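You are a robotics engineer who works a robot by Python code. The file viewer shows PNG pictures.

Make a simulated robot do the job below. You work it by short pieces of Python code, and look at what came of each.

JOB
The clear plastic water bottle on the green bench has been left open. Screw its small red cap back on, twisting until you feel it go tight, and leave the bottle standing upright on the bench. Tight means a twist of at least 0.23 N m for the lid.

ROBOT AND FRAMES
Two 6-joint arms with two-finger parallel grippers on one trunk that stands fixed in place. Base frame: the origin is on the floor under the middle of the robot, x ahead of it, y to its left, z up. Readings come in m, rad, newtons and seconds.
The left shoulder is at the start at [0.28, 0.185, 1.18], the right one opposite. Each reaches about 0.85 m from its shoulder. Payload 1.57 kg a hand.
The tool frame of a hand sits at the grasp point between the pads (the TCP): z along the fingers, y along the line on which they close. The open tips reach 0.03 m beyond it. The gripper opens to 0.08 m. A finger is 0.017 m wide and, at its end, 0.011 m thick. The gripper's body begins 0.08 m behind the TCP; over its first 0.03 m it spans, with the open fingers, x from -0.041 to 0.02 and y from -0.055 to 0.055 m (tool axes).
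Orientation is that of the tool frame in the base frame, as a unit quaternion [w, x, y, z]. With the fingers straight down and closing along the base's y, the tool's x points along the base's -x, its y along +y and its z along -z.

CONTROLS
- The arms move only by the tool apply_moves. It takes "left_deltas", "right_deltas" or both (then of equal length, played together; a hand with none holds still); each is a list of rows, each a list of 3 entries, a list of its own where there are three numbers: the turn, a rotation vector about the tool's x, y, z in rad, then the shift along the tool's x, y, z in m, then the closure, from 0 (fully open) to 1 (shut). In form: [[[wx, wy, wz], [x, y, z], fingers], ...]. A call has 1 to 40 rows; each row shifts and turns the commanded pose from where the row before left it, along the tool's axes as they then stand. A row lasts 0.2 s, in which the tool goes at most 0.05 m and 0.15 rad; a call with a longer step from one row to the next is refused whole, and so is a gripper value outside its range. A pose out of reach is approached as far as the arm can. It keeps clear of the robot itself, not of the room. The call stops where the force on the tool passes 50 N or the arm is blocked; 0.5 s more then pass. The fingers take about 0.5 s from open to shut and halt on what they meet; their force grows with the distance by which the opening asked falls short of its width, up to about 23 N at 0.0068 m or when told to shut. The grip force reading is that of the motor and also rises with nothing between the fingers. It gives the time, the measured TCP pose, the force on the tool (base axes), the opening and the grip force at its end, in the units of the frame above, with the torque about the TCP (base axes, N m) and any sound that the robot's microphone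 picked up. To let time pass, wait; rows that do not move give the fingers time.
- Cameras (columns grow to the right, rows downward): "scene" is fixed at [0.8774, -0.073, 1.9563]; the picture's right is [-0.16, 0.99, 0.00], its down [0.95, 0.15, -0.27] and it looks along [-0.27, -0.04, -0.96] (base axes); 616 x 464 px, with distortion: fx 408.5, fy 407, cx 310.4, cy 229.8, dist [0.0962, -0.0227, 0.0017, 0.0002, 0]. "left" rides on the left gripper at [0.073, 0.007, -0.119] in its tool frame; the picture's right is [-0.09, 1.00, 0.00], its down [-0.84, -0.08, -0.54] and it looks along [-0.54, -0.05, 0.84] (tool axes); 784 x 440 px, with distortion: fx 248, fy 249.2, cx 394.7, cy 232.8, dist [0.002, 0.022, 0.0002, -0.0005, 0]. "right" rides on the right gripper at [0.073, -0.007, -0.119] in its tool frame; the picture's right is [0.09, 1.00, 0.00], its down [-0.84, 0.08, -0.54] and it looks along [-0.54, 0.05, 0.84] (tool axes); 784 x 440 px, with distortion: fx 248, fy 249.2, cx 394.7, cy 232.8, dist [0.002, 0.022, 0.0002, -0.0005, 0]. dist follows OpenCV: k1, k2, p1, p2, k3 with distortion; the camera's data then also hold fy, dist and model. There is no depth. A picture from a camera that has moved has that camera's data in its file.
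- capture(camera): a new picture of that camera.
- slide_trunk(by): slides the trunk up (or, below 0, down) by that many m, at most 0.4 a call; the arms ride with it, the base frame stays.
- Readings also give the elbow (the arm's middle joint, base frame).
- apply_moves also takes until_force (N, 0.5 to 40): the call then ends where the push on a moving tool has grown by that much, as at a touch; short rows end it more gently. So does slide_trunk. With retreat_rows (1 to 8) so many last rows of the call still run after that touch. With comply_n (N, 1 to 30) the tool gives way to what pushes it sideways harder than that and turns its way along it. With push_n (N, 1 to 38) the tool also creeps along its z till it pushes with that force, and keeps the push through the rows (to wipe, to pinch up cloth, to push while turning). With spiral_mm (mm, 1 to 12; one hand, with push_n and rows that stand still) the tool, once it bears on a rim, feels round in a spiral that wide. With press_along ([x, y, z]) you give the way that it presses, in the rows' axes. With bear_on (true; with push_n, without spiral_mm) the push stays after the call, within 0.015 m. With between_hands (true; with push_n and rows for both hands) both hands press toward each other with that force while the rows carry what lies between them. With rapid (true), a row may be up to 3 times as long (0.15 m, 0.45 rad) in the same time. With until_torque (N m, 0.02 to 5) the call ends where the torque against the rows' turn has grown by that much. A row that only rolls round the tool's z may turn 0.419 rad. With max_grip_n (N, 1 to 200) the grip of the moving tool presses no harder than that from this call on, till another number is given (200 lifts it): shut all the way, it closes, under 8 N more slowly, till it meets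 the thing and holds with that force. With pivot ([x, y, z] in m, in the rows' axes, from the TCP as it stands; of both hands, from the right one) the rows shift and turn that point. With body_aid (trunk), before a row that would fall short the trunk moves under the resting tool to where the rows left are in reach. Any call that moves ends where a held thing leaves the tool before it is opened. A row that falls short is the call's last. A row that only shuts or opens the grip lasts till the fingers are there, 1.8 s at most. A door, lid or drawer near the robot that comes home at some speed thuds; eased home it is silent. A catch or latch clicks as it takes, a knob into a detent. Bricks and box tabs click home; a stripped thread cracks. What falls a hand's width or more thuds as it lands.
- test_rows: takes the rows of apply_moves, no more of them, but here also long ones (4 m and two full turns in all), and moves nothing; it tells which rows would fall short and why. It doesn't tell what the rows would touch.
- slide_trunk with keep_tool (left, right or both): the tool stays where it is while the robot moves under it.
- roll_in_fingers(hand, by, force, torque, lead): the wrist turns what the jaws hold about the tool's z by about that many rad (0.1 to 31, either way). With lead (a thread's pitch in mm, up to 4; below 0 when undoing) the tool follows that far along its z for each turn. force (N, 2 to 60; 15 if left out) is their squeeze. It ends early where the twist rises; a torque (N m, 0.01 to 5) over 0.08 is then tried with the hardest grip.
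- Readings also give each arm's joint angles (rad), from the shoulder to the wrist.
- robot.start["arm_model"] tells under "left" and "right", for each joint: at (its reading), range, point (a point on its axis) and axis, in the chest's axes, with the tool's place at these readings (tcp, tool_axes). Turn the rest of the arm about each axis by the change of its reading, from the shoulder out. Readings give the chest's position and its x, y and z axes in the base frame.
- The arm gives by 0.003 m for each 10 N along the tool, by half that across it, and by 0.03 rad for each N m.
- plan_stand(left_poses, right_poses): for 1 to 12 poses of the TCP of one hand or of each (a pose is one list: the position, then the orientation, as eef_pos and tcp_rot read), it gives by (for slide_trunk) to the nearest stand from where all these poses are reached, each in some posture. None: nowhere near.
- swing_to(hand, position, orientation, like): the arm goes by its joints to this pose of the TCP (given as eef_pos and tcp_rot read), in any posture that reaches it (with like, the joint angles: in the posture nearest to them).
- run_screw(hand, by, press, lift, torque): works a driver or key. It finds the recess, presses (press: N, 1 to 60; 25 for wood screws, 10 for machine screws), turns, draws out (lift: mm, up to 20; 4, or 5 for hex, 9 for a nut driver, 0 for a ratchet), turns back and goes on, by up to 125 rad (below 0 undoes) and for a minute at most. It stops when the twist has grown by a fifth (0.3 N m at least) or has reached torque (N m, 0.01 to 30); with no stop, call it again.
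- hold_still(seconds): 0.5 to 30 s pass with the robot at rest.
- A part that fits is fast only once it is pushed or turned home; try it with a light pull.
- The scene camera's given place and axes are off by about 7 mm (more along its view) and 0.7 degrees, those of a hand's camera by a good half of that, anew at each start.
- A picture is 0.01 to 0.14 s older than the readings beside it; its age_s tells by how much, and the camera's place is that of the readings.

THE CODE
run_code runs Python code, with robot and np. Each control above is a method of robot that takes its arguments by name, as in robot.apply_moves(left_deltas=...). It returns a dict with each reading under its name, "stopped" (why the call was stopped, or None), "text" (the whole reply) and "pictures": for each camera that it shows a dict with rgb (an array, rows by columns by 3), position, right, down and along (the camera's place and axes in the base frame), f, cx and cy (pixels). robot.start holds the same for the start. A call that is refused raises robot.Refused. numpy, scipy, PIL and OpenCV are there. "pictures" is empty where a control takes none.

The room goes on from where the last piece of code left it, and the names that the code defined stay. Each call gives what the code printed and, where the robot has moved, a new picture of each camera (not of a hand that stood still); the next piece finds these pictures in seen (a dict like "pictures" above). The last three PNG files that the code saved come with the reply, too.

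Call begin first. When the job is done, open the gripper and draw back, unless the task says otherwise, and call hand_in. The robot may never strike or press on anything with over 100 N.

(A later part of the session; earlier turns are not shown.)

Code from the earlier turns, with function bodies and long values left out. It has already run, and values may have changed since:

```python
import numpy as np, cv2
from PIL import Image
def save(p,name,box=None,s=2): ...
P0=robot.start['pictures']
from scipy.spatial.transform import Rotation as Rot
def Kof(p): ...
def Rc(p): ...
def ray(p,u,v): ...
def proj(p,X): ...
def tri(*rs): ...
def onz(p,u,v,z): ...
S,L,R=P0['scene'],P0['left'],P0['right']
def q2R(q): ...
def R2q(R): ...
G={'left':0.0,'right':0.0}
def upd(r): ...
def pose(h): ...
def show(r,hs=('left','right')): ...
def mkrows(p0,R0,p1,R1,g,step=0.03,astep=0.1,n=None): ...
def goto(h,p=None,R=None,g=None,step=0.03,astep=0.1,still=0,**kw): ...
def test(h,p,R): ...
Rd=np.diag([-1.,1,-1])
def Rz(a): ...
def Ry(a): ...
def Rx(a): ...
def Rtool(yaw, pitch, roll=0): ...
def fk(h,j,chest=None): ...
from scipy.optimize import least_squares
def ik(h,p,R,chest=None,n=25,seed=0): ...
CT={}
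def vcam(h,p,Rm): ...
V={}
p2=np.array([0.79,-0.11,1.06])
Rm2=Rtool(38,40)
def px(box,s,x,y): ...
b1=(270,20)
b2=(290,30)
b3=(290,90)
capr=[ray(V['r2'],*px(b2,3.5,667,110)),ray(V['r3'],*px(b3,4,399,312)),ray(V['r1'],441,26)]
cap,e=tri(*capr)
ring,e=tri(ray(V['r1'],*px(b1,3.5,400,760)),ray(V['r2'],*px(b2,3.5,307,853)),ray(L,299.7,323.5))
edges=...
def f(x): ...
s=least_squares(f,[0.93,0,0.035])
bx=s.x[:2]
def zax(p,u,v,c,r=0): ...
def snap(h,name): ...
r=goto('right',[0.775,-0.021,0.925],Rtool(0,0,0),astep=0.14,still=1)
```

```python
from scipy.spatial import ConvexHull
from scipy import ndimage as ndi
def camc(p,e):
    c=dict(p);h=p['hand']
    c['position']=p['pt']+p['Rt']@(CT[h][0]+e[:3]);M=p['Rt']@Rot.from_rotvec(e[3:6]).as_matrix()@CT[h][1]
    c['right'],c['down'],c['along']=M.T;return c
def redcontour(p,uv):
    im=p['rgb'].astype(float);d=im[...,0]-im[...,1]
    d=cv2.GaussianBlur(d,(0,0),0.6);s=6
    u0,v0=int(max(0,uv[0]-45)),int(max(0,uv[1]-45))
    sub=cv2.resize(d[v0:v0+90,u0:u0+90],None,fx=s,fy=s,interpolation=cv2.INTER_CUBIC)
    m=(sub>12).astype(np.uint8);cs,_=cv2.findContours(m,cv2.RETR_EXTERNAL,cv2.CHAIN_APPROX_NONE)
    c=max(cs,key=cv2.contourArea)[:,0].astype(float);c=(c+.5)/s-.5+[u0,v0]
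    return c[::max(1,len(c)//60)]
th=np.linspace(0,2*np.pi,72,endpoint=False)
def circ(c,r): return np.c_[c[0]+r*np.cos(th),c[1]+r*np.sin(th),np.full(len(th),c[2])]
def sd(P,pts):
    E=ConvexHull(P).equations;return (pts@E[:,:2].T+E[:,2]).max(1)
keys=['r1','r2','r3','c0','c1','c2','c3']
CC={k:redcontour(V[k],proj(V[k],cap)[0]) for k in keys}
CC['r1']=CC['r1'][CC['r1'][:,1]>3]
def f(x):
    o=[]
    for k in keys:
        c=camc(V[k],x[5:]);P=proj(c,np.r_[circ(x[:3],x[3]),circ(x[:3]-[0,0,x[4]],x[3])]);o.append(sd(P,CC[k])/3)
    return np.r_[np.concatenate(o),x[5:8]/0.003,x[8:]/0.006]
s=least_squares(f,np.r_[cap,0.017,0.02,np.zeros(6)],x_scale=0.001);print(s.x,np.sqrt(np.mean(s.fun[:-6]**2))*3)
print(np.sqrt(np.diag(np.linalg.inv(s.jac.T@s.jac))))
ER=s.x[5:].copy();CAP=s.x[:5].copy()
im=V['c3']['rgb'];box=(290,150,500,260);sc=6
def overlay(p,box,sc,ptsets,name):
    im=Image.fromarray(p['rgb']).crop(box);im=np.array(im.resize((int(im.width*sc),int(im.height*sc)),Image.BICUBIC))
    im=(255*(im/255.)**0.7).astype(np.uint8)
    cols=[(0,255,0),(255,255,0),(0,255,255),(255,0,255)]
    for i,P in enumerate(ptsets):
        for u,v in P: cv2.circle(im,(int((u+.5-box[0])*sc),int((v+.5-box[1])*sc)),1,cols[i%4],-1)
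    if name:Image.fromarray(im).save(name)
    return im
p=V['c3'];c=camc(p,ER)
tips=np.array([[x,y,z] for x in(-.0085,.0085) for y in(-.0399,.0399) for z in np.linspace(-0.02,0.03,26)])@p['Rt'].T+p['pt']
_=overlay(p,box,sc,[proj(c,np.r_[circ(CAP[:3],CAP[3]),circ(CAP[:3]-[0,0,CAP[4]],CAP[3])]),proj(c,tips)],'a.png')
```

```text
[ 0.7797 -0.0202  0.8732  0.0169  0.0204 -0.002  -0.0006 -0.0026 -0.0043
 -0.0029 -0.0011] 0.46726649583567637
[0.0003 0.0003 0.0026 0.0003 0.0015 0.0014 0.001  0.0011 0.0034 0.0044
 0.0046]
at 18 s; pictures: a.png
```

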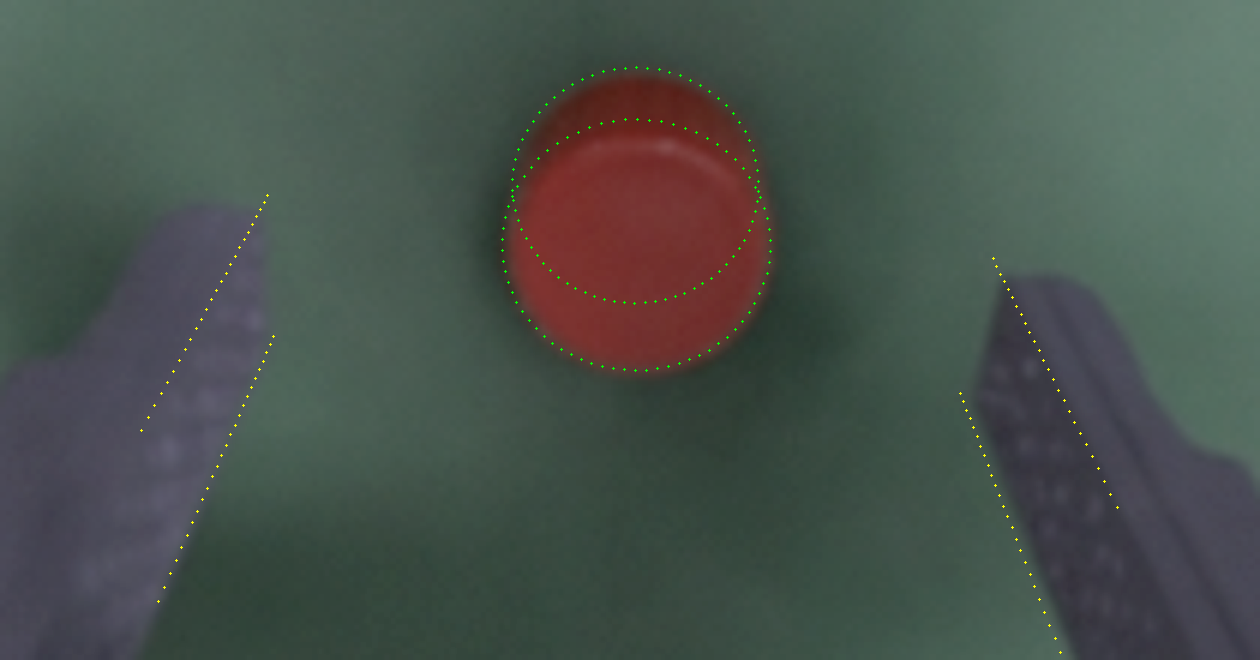

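```python
def settle(h,p,Rm,tol=0.0005,atol=0.004,n=3,**kw):
    for i in range(n):
        p0,R0=pose(h)
        if np.linalg.norm(p0-p)<tol and Rot.from_matrix(R0.T@Rm).magnitude()<atol:break
        r=goto(h,p,Rm,still=2,**kw)
        if r['stopped']:print('STOP',r['stopped']);break
    p0,R0=pose(h);print('err mm',(p0-p)*1000,'rot',Rot.from_matrix(R0@Rm.T).as_rotvec())
r=goto('right',[CAP[0],CAP[1],0.895],Rd,g=0.25,step=0.01,still=2);show(r,['right'])
settle('right',np.array([CAP[0],CAP[1],0.895]),Rd)
r=goto('right',[CAP[0],CAP[1],0.872],Rd,step=0.0015,until_force=3);print(r['text'])
```

```text
t 18.9 stopped: None
  right p [0.7798, -0.0198, 0.8949] q [0.0, 0.001, 1.0, -0.002] F [0.6, -0.1, 0.2] M [-0.02, 0.01, 0.01] w 0.0599 gf 0.0 j [-0.321, 1.056, 0.0, 1.344, -0.005, 0.744, 0.325]
err mm [ 0.6493 -0.3439 -0.6   ] rot [0.004 0.    0.   ]
time_s: 24.0
left_eef_pos: [0.5681, 0.221, 1.297]
left_tcp_rot: [0.0, 0.0, 1.0, 0.0]
left_contact_force: [-0.2, 0.0, -0.2]
left_moment: [-0.03, -0.02, -0.01]
left_grip_width: 0.0797
left_gripper_force: 0.1
left_joint angles: [0.126, -0.119, 0.0, 1.772, 0.0, 1.489, -0.126]
left_elbow: [0.2774, 0.1846, 1.5092]
right_eef_pos: [0.7813, -0.0226, 0.8798]
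right_tcp_rot: [0.0, 0.0, 1.0, 0.002]
right_contact_force: [-0.4, -0.7, 1.2]
right_moment: [0.0, -0.02, -0.01]
right_grip_width: 0.0599
right_gripper_force: 0.1
right_joint angles: [-0.314, 1.091, 0.0, 1.326, 0.005, 0.724, 0.309]
right_elbow: [0.5703, -0.0886, 1.2983]
right joints allow a turn about the tool's z of: [2.618, -3.316]
trunk travel left (down, up): [-0.775, 0.215]
chest position: [0.28, 0.0014, 1.1795]
chest axes: [[1.0, 0.0, -0.0001], [0.0, 1.0, 0.0], [0.0001, 0.0, 1.0]]
stopped in row 12 (right hand): the force on the tool changed by as much as was asked; the commanded pose now lies on the row's line, as far along as the tool got
at 24 s; pictures: scene, right
```

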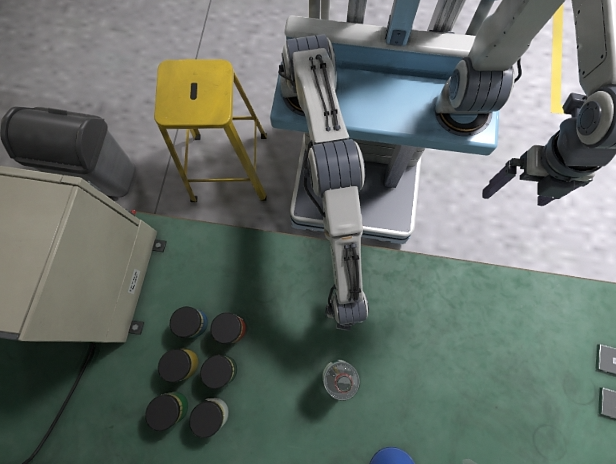

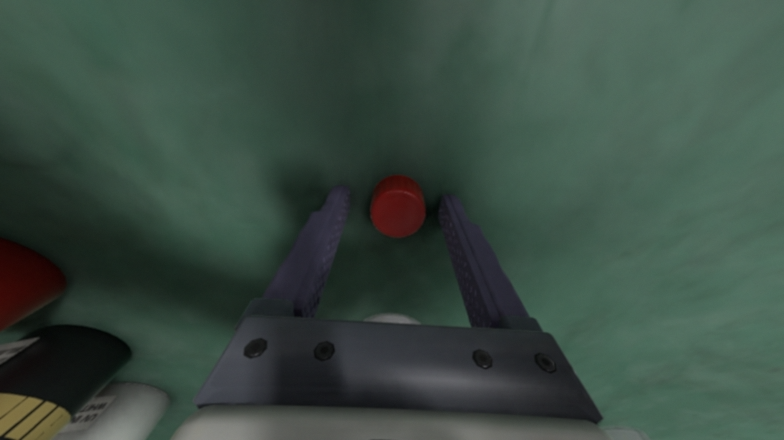

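```python
tgt=np.array([CAP[0],CAP[1],0.8825])
r=goto('right',tgt,Rd,step=0.002,still=3);show(r,['right'])
r=upd(robot.hold_still(seconds=0.6));show(r,['right'])
p=snap('right','c4');c=camc(p,ER)
_=overlay(p,(300,150,500,270),6,[proj(c,np.r_[circ(CAP[:3],CAP[3]),circ(CAP[:3]-[0,0,CAP[4]],CAP[3])])],'a.png')
```

```text
t 25.0 stopped: None
  right p [0.7794, -0.0181, 0.8833] q [-0.001, 0.001, 1.0, -0.003] F [-0.3, 0.2, 0.0] M [0.01, 0.02, 0.0] w 0.0599 gf 0.1 j [-0.323, 1.084, 0.0, 1.33, -0.007, 0.73, 0.33]
t 25.6 stopped: None
  right p [0.7795, -0.0183, 0.883] q [-0.001, 0.001, 1.0, -0.003] F [0.3, -0.5, -0.4] M [-0.02, 0.0, 0.03] w 0.0599 gf 0.0 j [-0.323, 1.086, 0.0, 1.33, -0.007, 0.728, 0.328]
at 26 s; pictures: scene, right, a.png
```

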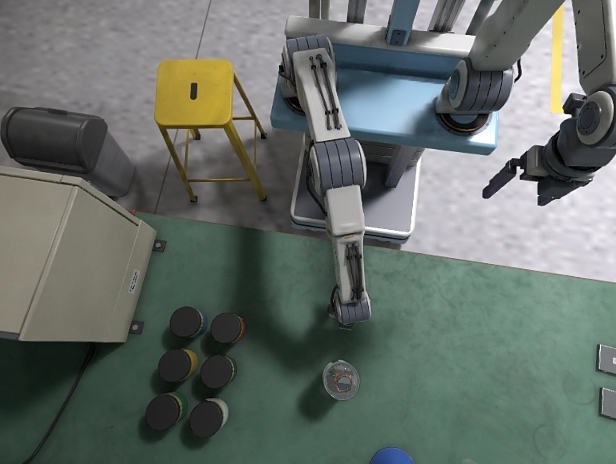

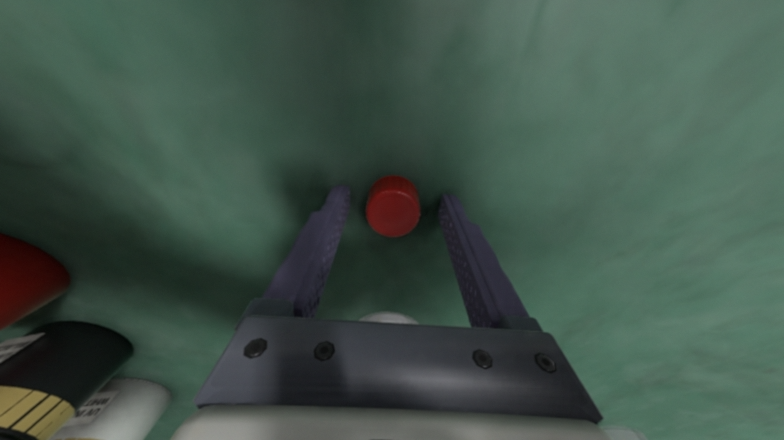

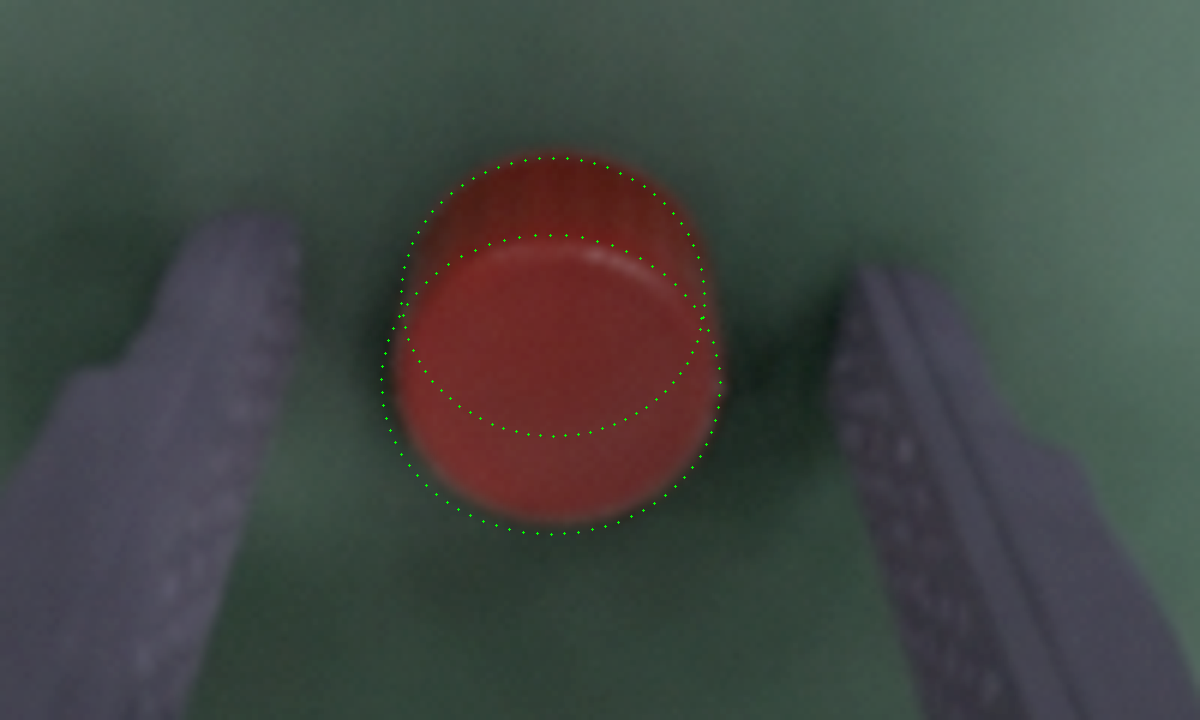

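```python
keys=['r1','r2','r3','c0','c1','c2','c3','c4']
CC['c4']=redcontour(V['c4'],proj(V['c4'],cap)[0])
def capmodel(x):
    return np.r_[circ(x[:3],x[3]-0.001),circ(x[:3]-[0,0,0.0012],x[3]),circ(x[:3]-[0,0,x[4]],x[3])]
def f(x):
    o=[]
    for k in keys:
        c=camc(V[k],x[5:]);P=proj(c,capmodel(x));o.append(sd(P,CC[k])/3)
    return np.r_[np.concatenate(o),x[5:8]/0.003,x[8:]/0.006,(x[2]-x[4]-0.8505)/0.0007]
s=least_squares(f,np.r_[CAP,ER],x_scale=0.001);print(s.x,np.sqrt(np.mean(s.fun[:-7]**2))*3)
ER=s.x[5:].copy();CAP=s.x[:5].copy()
for k in keys:
    c=camc(V[k],ER)
    g=least_squares(lambda y:sd(proj(c,capmodel(np.r_[y,CAP[2:]])),CC[k]),CAP[:2],x_scale=.001);print(k,g.x,np.sqrt(np.mean(g.fun**2)))
p=V['c4'];c=camc(p,ER)
tips=np.array([[x,y,z] for x in(-.0085,.0085) for y in(-.03,.03) for z in np.linspace(-0.02,0.03,26)])@p['Rt'].T+p['pt']
_=overlay(p,(300,150,500,270),6,[proj(c,capmodel(CAP)),proj(c,tips)],'a.png')
```

```text
[ 0.7796 -0.02    0.8719  0.0171  0.0215 -0.0018 -0.0014 -0.0028 -0.0065
  0.0001 -0.0043] 0.5361294325796294
r1 [ 0.7799 -0.02  ] 0.25063056615240437
r2 [ 0.7794 -0.0198] 0.2959204794748003
r3 [ 0.7793 -0.0205] 0.24479877065590452
c0 [ 0.7793 -0.0202] 0.22666337683112736
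c1 [ 0.7794 -0.0203] 0.143052208353575
c2 [ 0.7799 -0.0205] 0.4042480744466165
c3 [ 0.7806 -0.0197] 0.2396880617432703
c4 [ 0.7791 -0.0197] 0.3994975734174732
at 26 s; pictures: a.png
```

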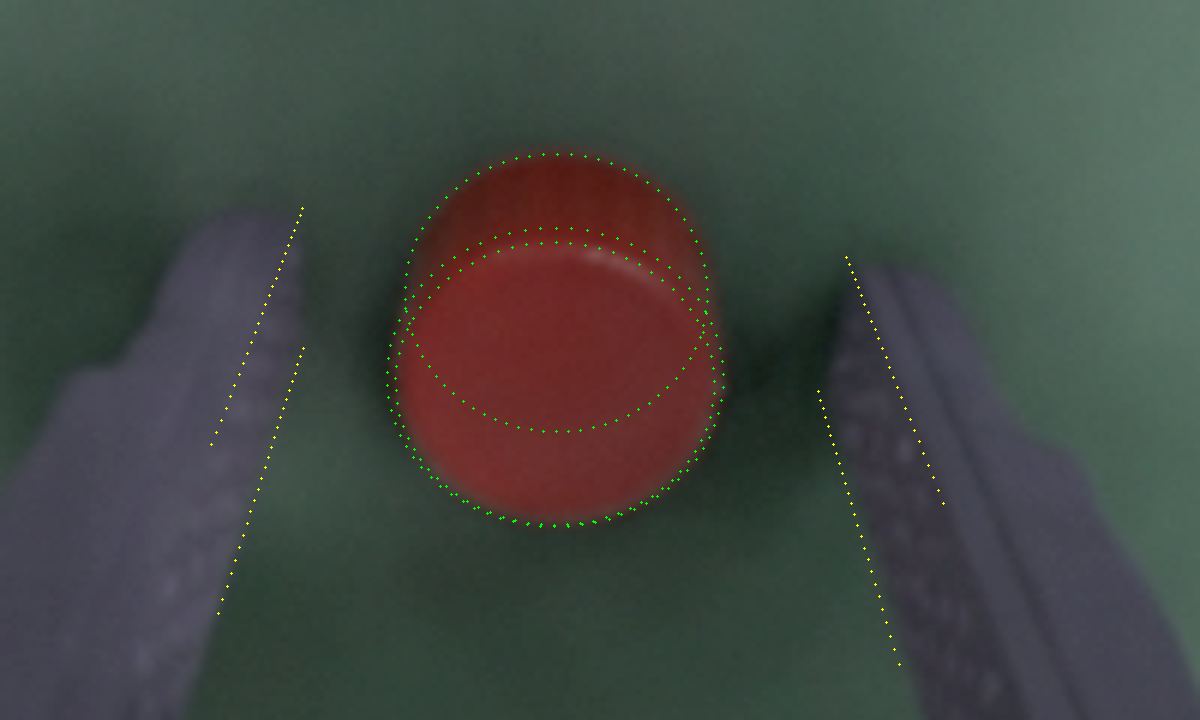

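```python
def mv(h,d=(0,0,0),w=(0,0,0),n=1,still=0,g=None,**kw):
    # base-frame shift d and base-frame turn w, from the commanded pose
    if g is not None:G[h]=g
    p0,R0=pose(h)
    rows=mkrows(p0,R0,p0+np.array(d,float),Rot.from_rotvec(w).as_matrix()@R0,G[h],n=n)+[[[0,0,0],[0,0,0],G[h]]]*still
    return upd(robot.apply_moves(**{h+'_deltas':rows},**kw))
r=mv('right',(0,-0.0012,0),g=0.48,still=2);show(r,['right'])
r=mv('right',g=1.0,still=3,max_grip_n=7);show(r,['right'])
r=mv('right',g=1.0,still=2,max_grip_n=18);show(r,['right'])
snap('right','g0')
r=mv('right',(0,0,0.06),n=6,still=2);show(r,['right'])
p=snap('right','g1')
save(np.hstack([V[k]['rgb'][150:270,330:460] for k in('g0','g1')]),'a.png',None,5)
```

```text
t 26.3 stopped: None
  right p [0.7798, -0.0182, 0.8817] q [-0.001, 0.001, 1.0, -0.003] F [-0.1, -0.5, 0.3] M [-0.01, 0.01, -0.03] w 0.0423 gf 0.0 j [-0.321, 1.086, 0.0, 1.33, -0.007, 0.728, 0.326]
t 27.9 stopped: None
  right p [0.7805, -0.0194, 0.8836] q [-0.001, 0.001, 1.0, -0.003] F [0.3, -0.7, 0.2] M [-0.02, 0.02, -0.05] w 0.0337 gf 6.7 j [-0.321, 1.084, 0.0, 1.33, -0.007, 0.73, 0.326]
t 28.6 stopped: None
  right p [0.7796, -0.0197, 0.8813] q [-0.002, 0.002, 1.0, -0.003] F [0.3, -1.0, 0.3] M [0.01, 0.03, -0.01] w 0.0338 gf 18.0 j [-0.319, 1.086, 0.0, 1.33, -0.007, 0.73, 0.325]
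t 30.3 stopped: None
  right p [0.7769, -0.0209, 0.942] q [-0.002, 0.001, 1.0, -0.003] F [0.0, -0.8, 0.2] M [-0.01, 0.02, 0.02] w 0.0338 gf 17.3 j [-0.319, 0.955, 0.0, 1.37, -0.005, 0.82, 0.325]
at 30 s; pictures: scene, right, a.png
```

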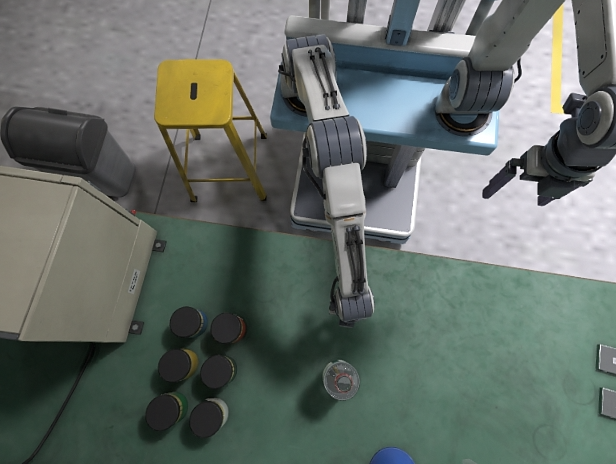

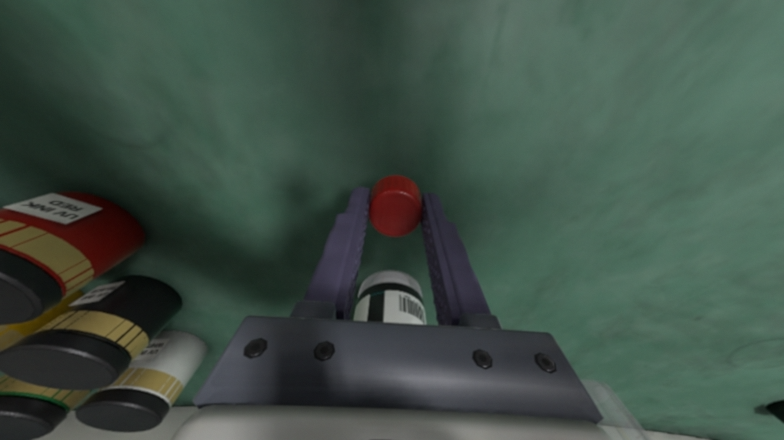

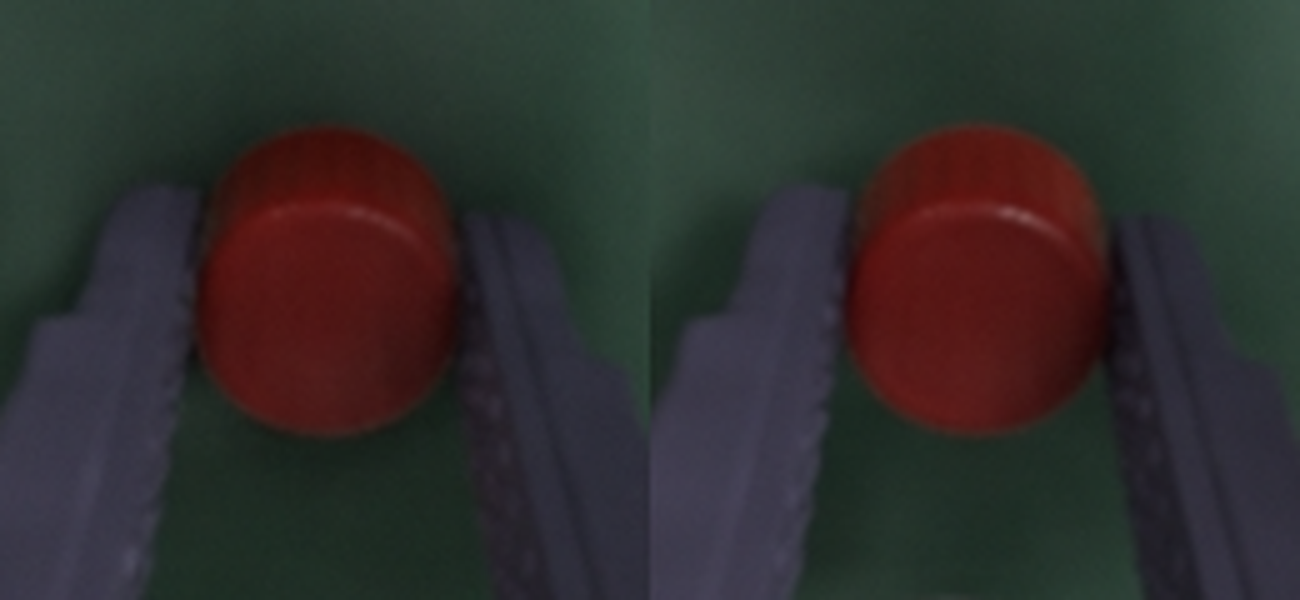

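```python
r=goto('right',[0.75,-0.06,1.05],Rtool(10,10),step=0.03);show(r,['right'])
r=goto('right',[0.76,-0.15,1.13],Rtool(38,22),step=0.03,astep=0.07,still=2);show(r,['right'])
snap('right','r4')
def silh(k,c,R,zs,e,chan=lambda im:im[...,0]):
    p=camc(V[k],e);im=chan(V[k]['rgb'].astype(float));d=np.array(c)-p['position'][:2];D=np.linalg.norm(d);d/=D;n=np.array([-d[1],d[0]])
    out=[]
    for z in zs:
        row=[]
        for sg in(-1,1):
            t=np.linspace(R-0.006,R+0.006,61);P=np.c_[c[0]+sg*t*n[0],c[1]+sg*t*n[1],np.full(61,z)]
            uv=proj(p,P);val=ndi.map_coordinates(im,[uv[:,1],uv[:,0]],order=3);g=-np.gradient(ndi.gaussian_filter1d(val,2));i=g.argmax()
            row.append((sg*t[i],uv[i],g[i]))
        out.append(row)
    return out,D
E=[]
for k in('r1','r2','r3'):
    o,D=silh(k,bx,0.038,[0.9,0.915,0.93,0.945,0.96],ER)
    print(k,[(round(a[0]*1000,1),round(b[0]*1000,1)) for a,b in o],D)
    for row in o:
        for t,uv,g in row:
            if uv[1]<310:E.append(ray(camc(V[k],ER),*uv))
def f(x):
    return [abs(np.array([-d[1],d[0]])@(x[:2]-a[:2]))/np.linalg.norm(d[:2])-x[2] for a,d in E]
s=least_squares(f,[0.93,-0.014,0.037],loss='soft_l1',f_scale=0.0005);print(s.x,np.std(s.fun))
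BOT=s.x.copy()
```

```text
t 31.8 stopped: None
  right p [0.7522, -0.0614, 1.0503] q [0.089, -0.088, 0.992, 0.009] F [-0.4, 0.0, 0.0] M [0.0, 0.0, 0.0] w 0.0338 gf 17.6 j [-0.264, 0.567, 0.0, 1.724, -0.023, 0.674, 0.105]
t 34.0 stopped: None
  right p [0.7606, -0.1487, 1.1312] q [0.18, -0.319, 0.929, 0.06] F [-0.5, 0.1, 0.1] M [0.03, -0.05, 0.0] w 0.0338 gf 17.6 j [0.035, 0.374, 0.0, 1.792, 0.372, 0.712, -0.951]
r1 [(np.float64(-37.8), np.float64(39.4)), (np.float64(-37.6), np.float64(39.8)), (np.float64(-37.6), np.float64(40.2)), (np.float64(-37.8), np.float64(40.0)), (np.float64(-37.6), np.float64(40.0))] 0.3052098042270402
r2 [(np.float64(-37.4), np.float64(38.2)), (np.float64(-37.6), np.float64(39.6)), (np.float64(-37.6), np.float64(39.4)), (np.float64(-37.4), np.float64(39.8)), (np.float64(-38.2), np.float64(39.4))] 0.3018423766463266
r3 [(np.float64(-38.6), np.float64(39.4)), (np.float64(-38.6), np.float64(39.4)), (np.float64(-38.2), np.float64(39.4)), (np.float64(-37.8), np.float64(39.2)), (np.float64(-38.2), np.float64(39.2))] 0.2622625796223522
[ 0.9268 -0.0135  0.0383] 0.0003880450036349061
at 34 s; pictures: scene, right
```

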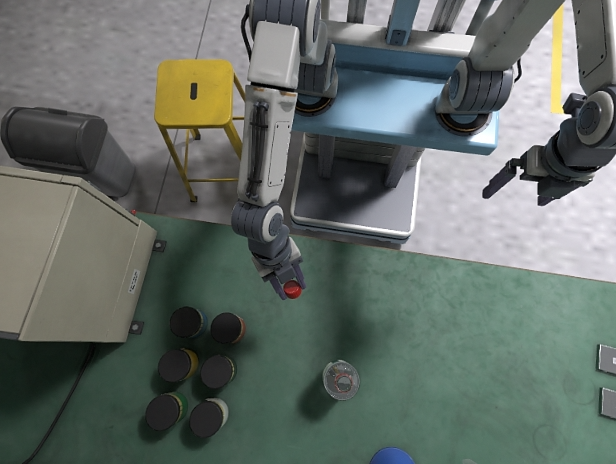

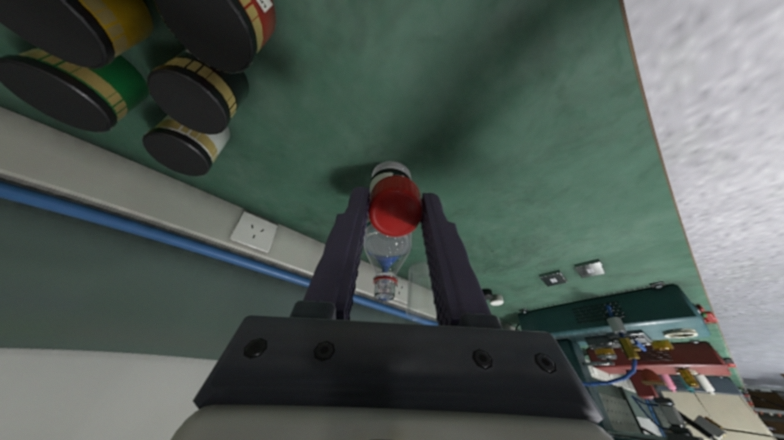

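```python
YAW=-50;RL=Rtool(YAW,90,180);az=RL[:,2];print(RL)
B0=np.array([BOT[0],BOT[1],0.95]);WK=np.array([0.76,-0.03,0.95])
for nm,p in(('pre_hi',B0-0.22*az+[0,0,0.15]),('pre',B0-0.14*az),('grip',B0),('work',WK)):
    for j in ik('left',p,RL,n=10):
        if j[5]>0:print(nm,p,j,'elbow',fk('left',j)[2][3])
for z in(1.09,1.16):
    for j in ik('right',np.array([0.76,-0.03,z]),Rd,n=6):print(z,j,fk('right',j)[2][3])
```

```text
[[ 0.     -0.766   0.6428]
 [-0.     -0.6428 -0.766 ]
 [ 1.      0.     -0.    ]]
pre_hi [0.7854 0.155  1.1   ] [0.3724 0.852  0.     2.0016 1.8839 1.4797 0.2736] elbow [0.5319 0.285  1.3693]
pre [0.8368 0.0937 0.95  ] [0.191  1.3151 0.     1.6251 2.0692 1.4734 0.1767] elbow [0.6008 0.2485 1.2283]
grip [ 0.9268 -0.0135  0.95  ] [-0.0547  1.4397  0.      1.1942  2.2568  1.232   0.3857] elbow [0.6097 0.1684 1.1873]
work [ 0.76 -0.03  0.95] [-0.1305  1.2697  0.      1.9452  2.3979  1.6247 -0.0495] elbow [0.6014 0.1443 1.2431]
1.09 [-0.3094  0.6585  0.      1.3911  0.0001  1.0919  0.3094] [ 0.4981 -0.1137  1.4177]
1.16 [-0.3094  0.5977  0.      1.2525  0.0001  1.2913  0.3094] [ 0.4839 -0.1183  1.4312]
at 34 s; pictures: none, as the robot has not moved
```

```python
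ph=B0-0.24*az+[0,0,0.19]
r=upd(robot.swing_to(hand='left',position=ph.tolist(),orientation=R2q(RL),like=[0.4,0.75,0,2.0,1.88,1.48,0.27]));show(r)
snap('left','l1')
r=goto('left',B0-0.17*az+[0,0,0.05],RL,step=0.025,still=2);show(r,['left'])
snap('left','l2')
```

```text
t 37.0 stopped: None
  left p [0.772, 0.1701, 1.139] q [0.299, 0.642, -0.295, 0.641] F [0.1, 0.1, 0.4] M [0.0, -0.01, 0.0] w 0.0797 gf 0.0 j [0.426, 0.735, 0.0, 2.051, 1.831, 1.478, 0.347]
  right p [0.7606, -0.1485, 1.1309] q [0.179, -0.319, 0.929, 0.061] F [-0.1, 0.2, -0.6] M [0.0, -0.02, -0.01] w 0.0338 gf 17.2 j [0.035, 0.374, 0.0, 1.792, 0.372, 0.712, -0.949]
t 38.9 stopped: None
  left p [0.8176, 0.1177, 1.0003] q [0.299, 0.638, -0.303, 0.642] F [-0.5, -0.7, -0.1] M [0.0, -0.02, -0.04] w 0.0797 gf 0.0 j [0.262, 1.161, 0.0, 1.782, 1.998, 1.491, 0.173]
at 39 s; pictures: scene, left
```

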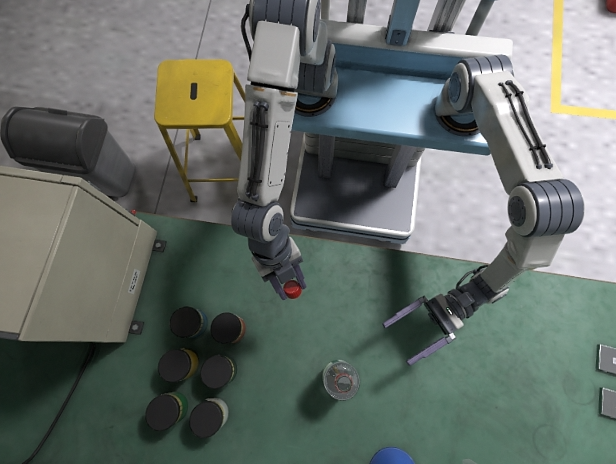

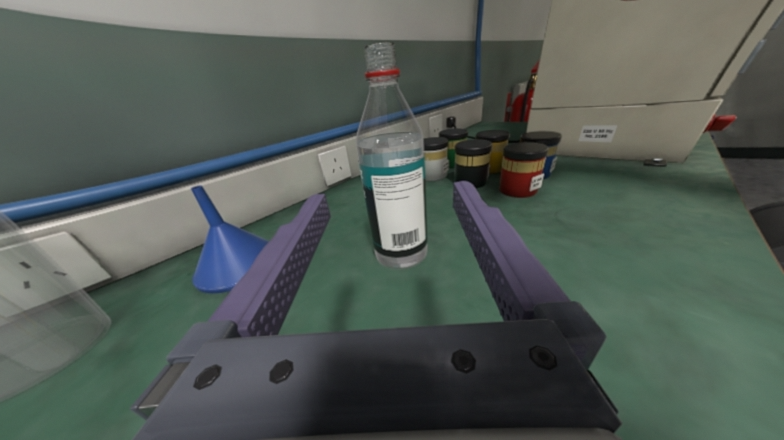

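```python
r=goto('left',B0-0.13*az,RL,step=0.015,still=2);show(r,['left']);snap('left','l3')
p0,R0=pose('left')
r=mv('left',0.05*az,n=6,still=3,until_force=3);show(r,['left']);p=snap('left','l4')
p0,R0=pose('left');print('bottle in tool',R0.T@(B0-p0),Rot.from_matrix(R0@RL.T).as_rotvec())
EL=np.zeros(6)
def fingers(p,w): return np.array([[x,y,z] for x in(-.0085,.0085) for y in(-w/2,w/2) for z in np.linspace(-0.04,0.03,36)])@p['Rt'].T+p['pt']
def bsil(c,B,zs):
    d=B[:2]-c['position'][:2];D=np.linalg.norm(d);d=d/D;n=np.array([-d[1],d[0]]);R=B[2];a=R*R/D;b=R*np.sqrt(1-(R/D)**2)
    return np.array([np.r_[B[:2]-a*d+sg*b*n,z] for sg in(-1,1) for z in zs])
c=camc(p,EL)
_=overlay(p,(260,40,540,330),4,[proj(c,bsil(c,BOT,np.linspace(.86,1.0,50))),proj(c,fingers(p,0.0797))],'a.png')
```

```text
t 40.5 stopped: None
  left p [0.8438, 0.0855, 0.95] q [0.3, 0.641, -0.3, 0.64] F [0.8, 0.3, -0.2] M [0.0, 0.0, -0.02] w 0.0797 gf 0.1 j [0.173, 1.319, 0.0, 1.6, 2.082, 1.459, 0.194]
t 43.2 stopped: None
  left p [0.8758, 0.048, 0.9497] q [0.299, 0.641, -0.3, 0.64] F [0.3, 0.2, 0.1] M [-0.02, -0.02, 0.01] w 0.0797 gf 0.1 j [0.08, 1.353, 0.0, 1.471, 2.162, 1.386, 0.264]
bottle in tool [0.0005 0.0003 0.0799] [ 0.0019  0.0007 -0.0021]
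at 43 s; pictures: scene, left, a.png
```

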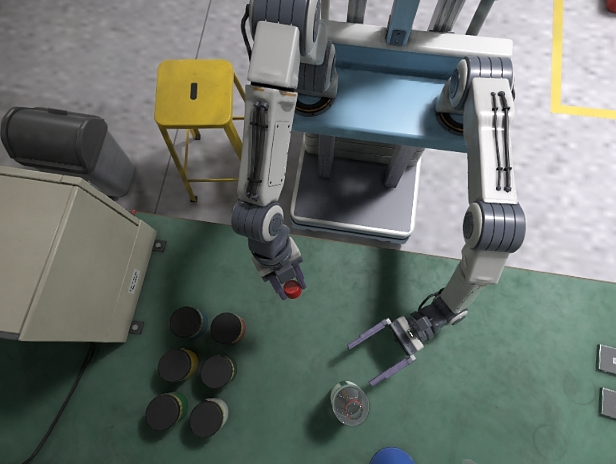

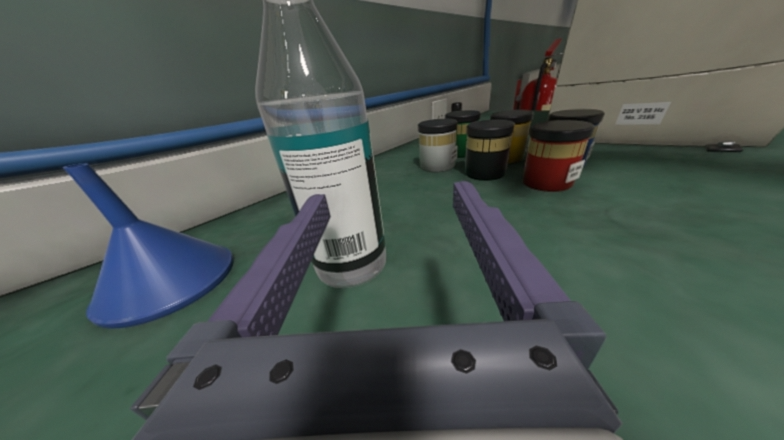

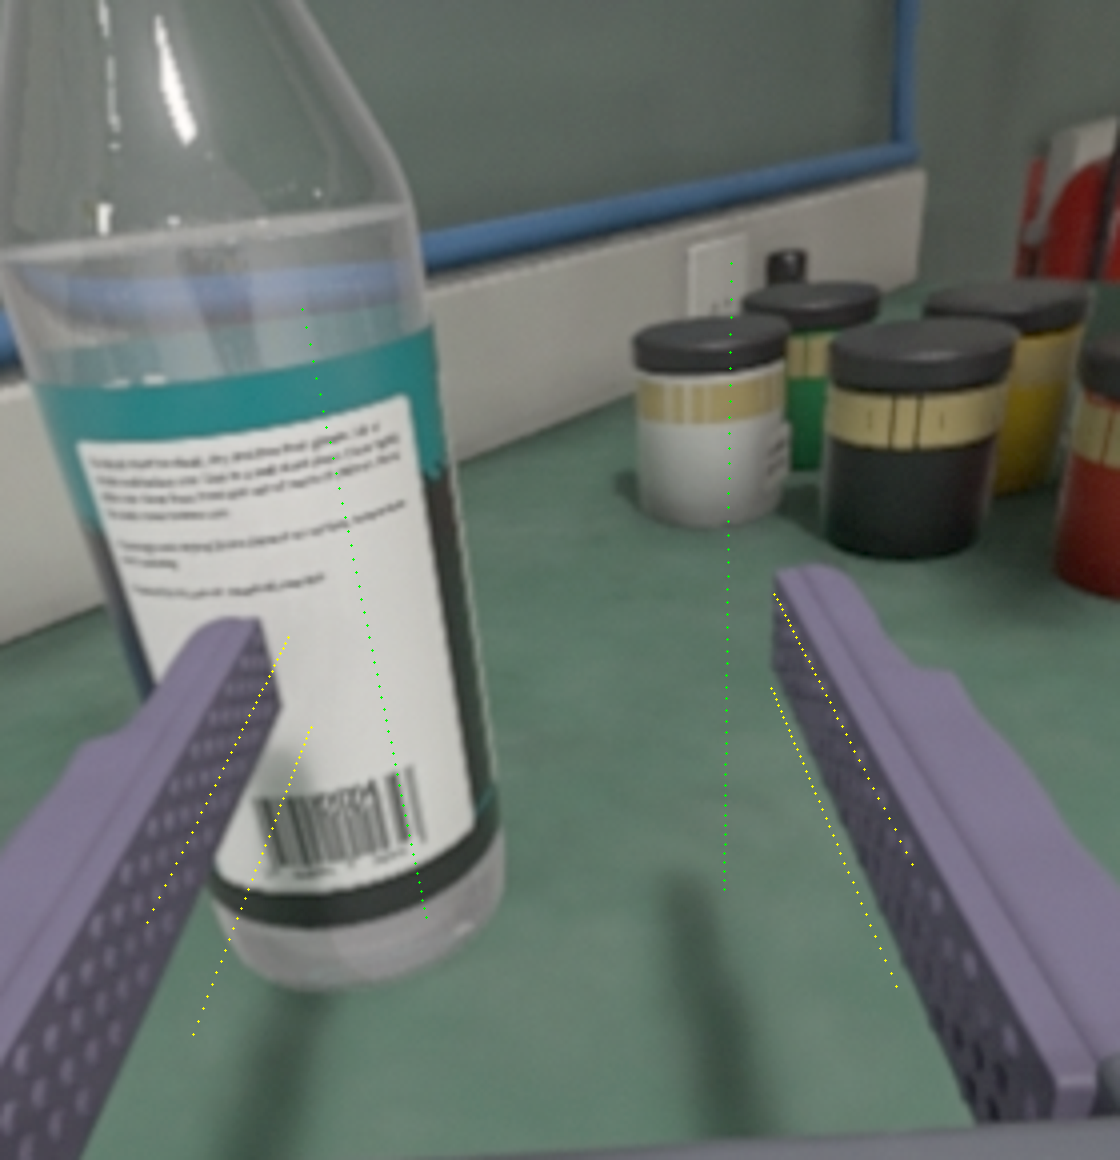

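```python
r=upd(robot.hold_still(seconds=2));print(r['text'])
snap('left','l5');s1=robot.capture(camera='scene')['pictures']['scene'];snap('right','r5')
ims=[]
for k in('l2','l3','l4','l5'):
    p=V[k];c=camc(p,EL)
    ims.append(overlay(p,(240,0,520,330),1.5,[proj(c,bsil(c,BOT,np.linspace(.86,1.0,30)))],None))
Image.fromarray(np.hstack(ims)).save('a.png')
save(np.hstack([P0['scene']['rgb'][320:464,290:440],s1['rgb'][320:464,290:440]]),'b.png',None,5)
save(V['r5'],'c.png',None,1.5)
```

```text
time_s: 45.2
left_eef_pos: [0.8758, 0.0481, 0.9498]
left_tcp_rot: [0.299, 0.641, -0.3, 0.639]
left_contact_force: [0.2, 0.4, 0.1]
left_mean force: [-0.11, 0.09, 0.07]
left_moment: [0.0, -0.01, -0.01]
left_grip_width: 0.0797
left_gripper_force: 0.2
left_joint angles: [0.08, 1.351, 0.0, 1.471, 2.162, 1.386, 0.262]
left_elbow: [0.6065, 0.21, 1.2158]
right_eef_pos: [0.7606, -0.1486, 1.131]
right_tcp_rot: [0.179, -0.319, 0.929, 0.061]
right_contact_force: [-0.3, 0.7, 0.1]
right_mean force: [-0.08, 0.01, -0.15]
right_moment: [-0.01, 0.0, -0.01]
right_grip_width: 0.0338
right_gripper_force: 17.3
right_joint angles: [0.035, 0.374, 0.0, 1.792, 0.374, 0.712, -0.949]
right_elbow: [0.4306, -0.1899, 1.4716]
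trunk travel left (down, up): [-0.775, 0.215]
chest position: [0.28, 0.0014, 1.1795]
chest axes: [[1.0, 0.0, -0.0001], [0.0, 1.0, 0.0], [0.0001, 0.0, 1.0]]
at 45 s; pictures: scene, left, a.png, b.png, c.png
```

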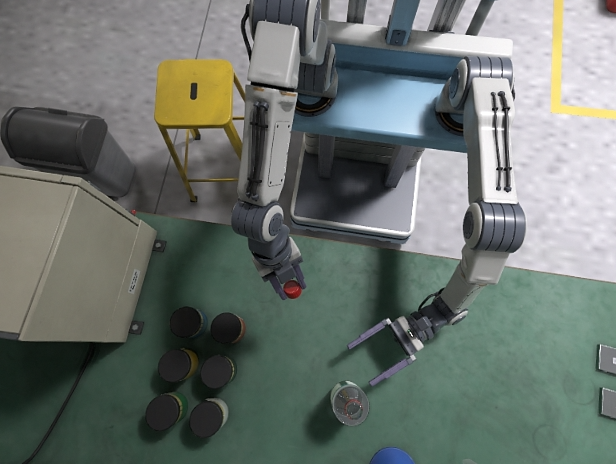

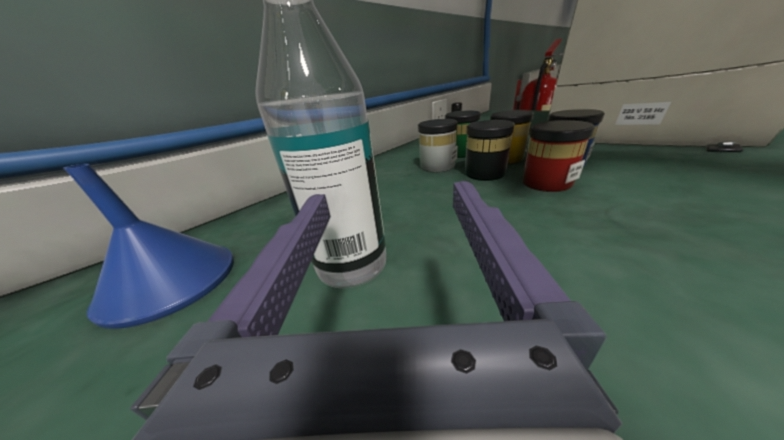

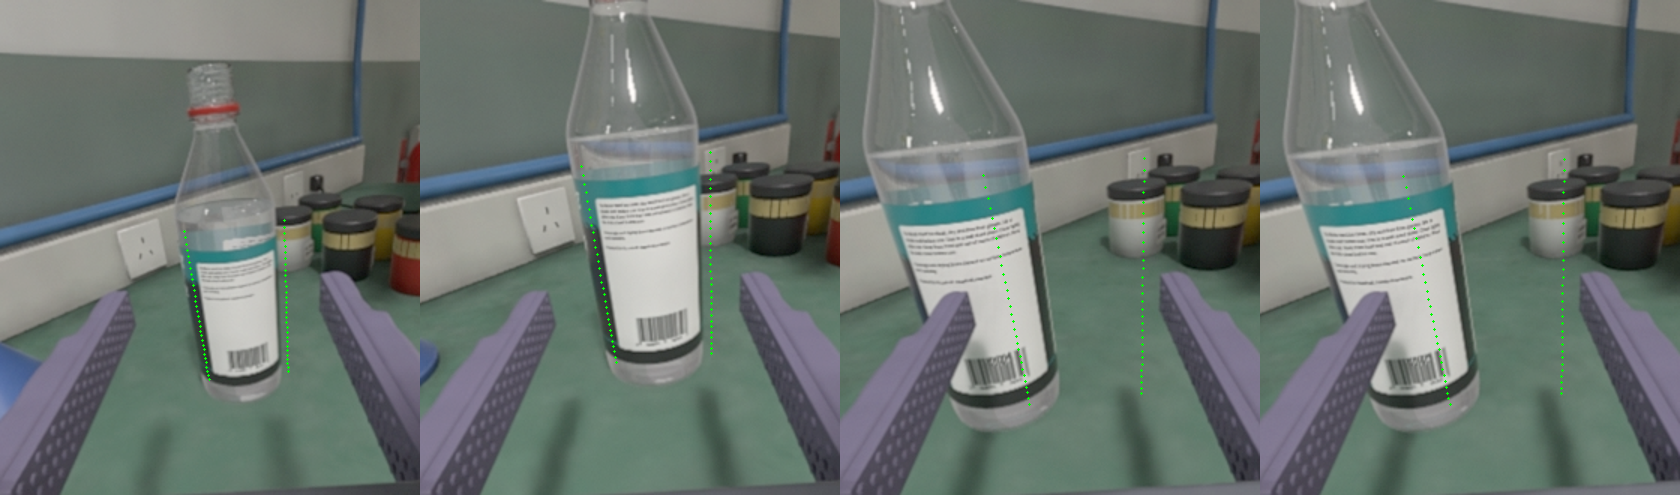

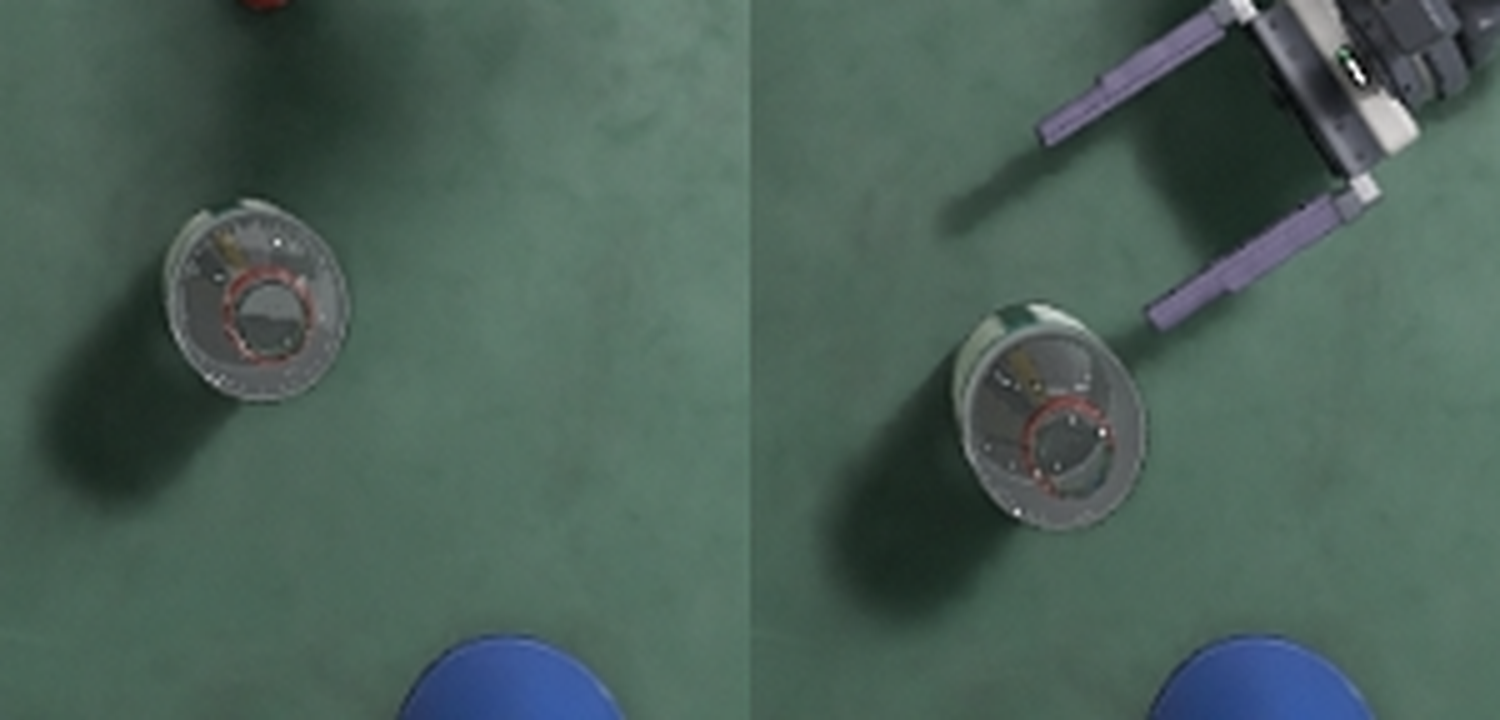

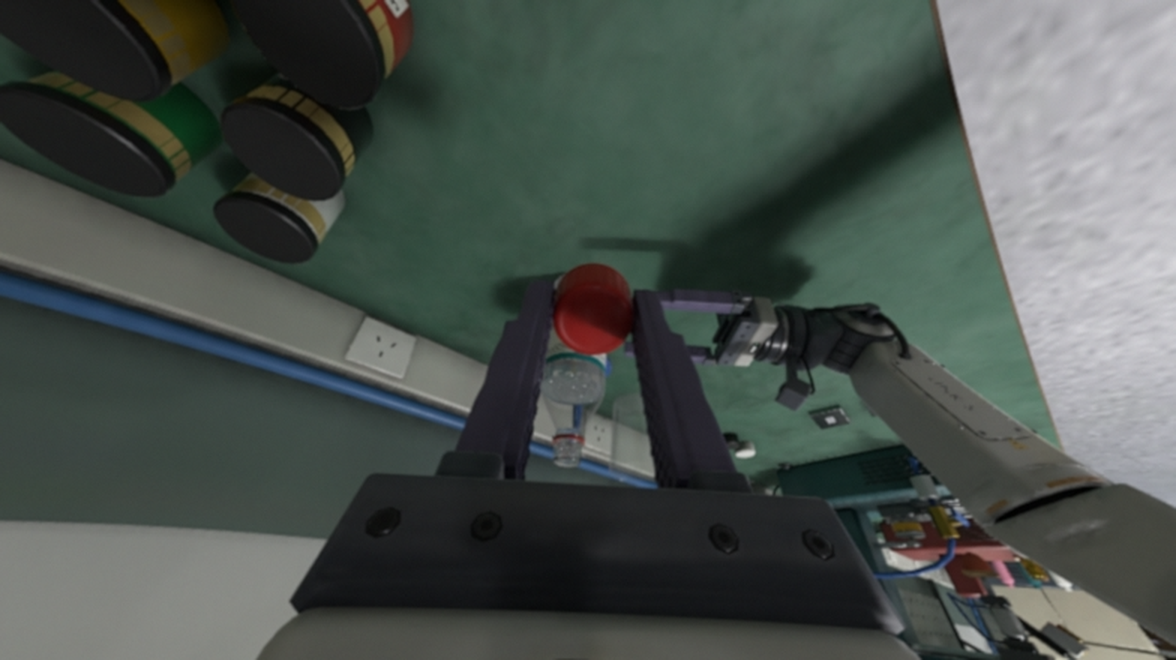

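```python
r=mv('left',-0.06*az,n=5,still=2);show(r,['left']);snap('left','l6')
save(V['l6'],'a.png',(300,170,345,225),14)
save(V['l6'],'b.png',(440,165,485,220),14)
print('scene est',onz(S,*px((290,320),5,268,318),1.068),onz(s1,*px((290,320),5,1068-750,447),1.068))
print('ring',tri(ray(camc(V['r5'],ER),*px((0,0),1.5,568,440)),ray(s1,*px((290,320),5,1068-750,447))))
```

```text
t 46.7 stopped: None
  left p [0.8374, 0.0934, 0.9508] q [0.299, 0.641, -0.301, 0.64] F [-0.8, 0.1, -0.7] M [0.05, 0.0, -0.01] w 0.0797 gf 0.1 j [0.194, 1.312, 0.0, 1.625, 2.065, 1.47, 0.18]
scene est [0.9383 0.0034 1.068 ] [0.9815 0.0289 1.068 ]
ring (array([0.9855, 0.026 , 1.0594]), [0.0049129776507335025, 0.004912977650733355])
at 47 s; pictures: scene, left, a.png, b.png
```

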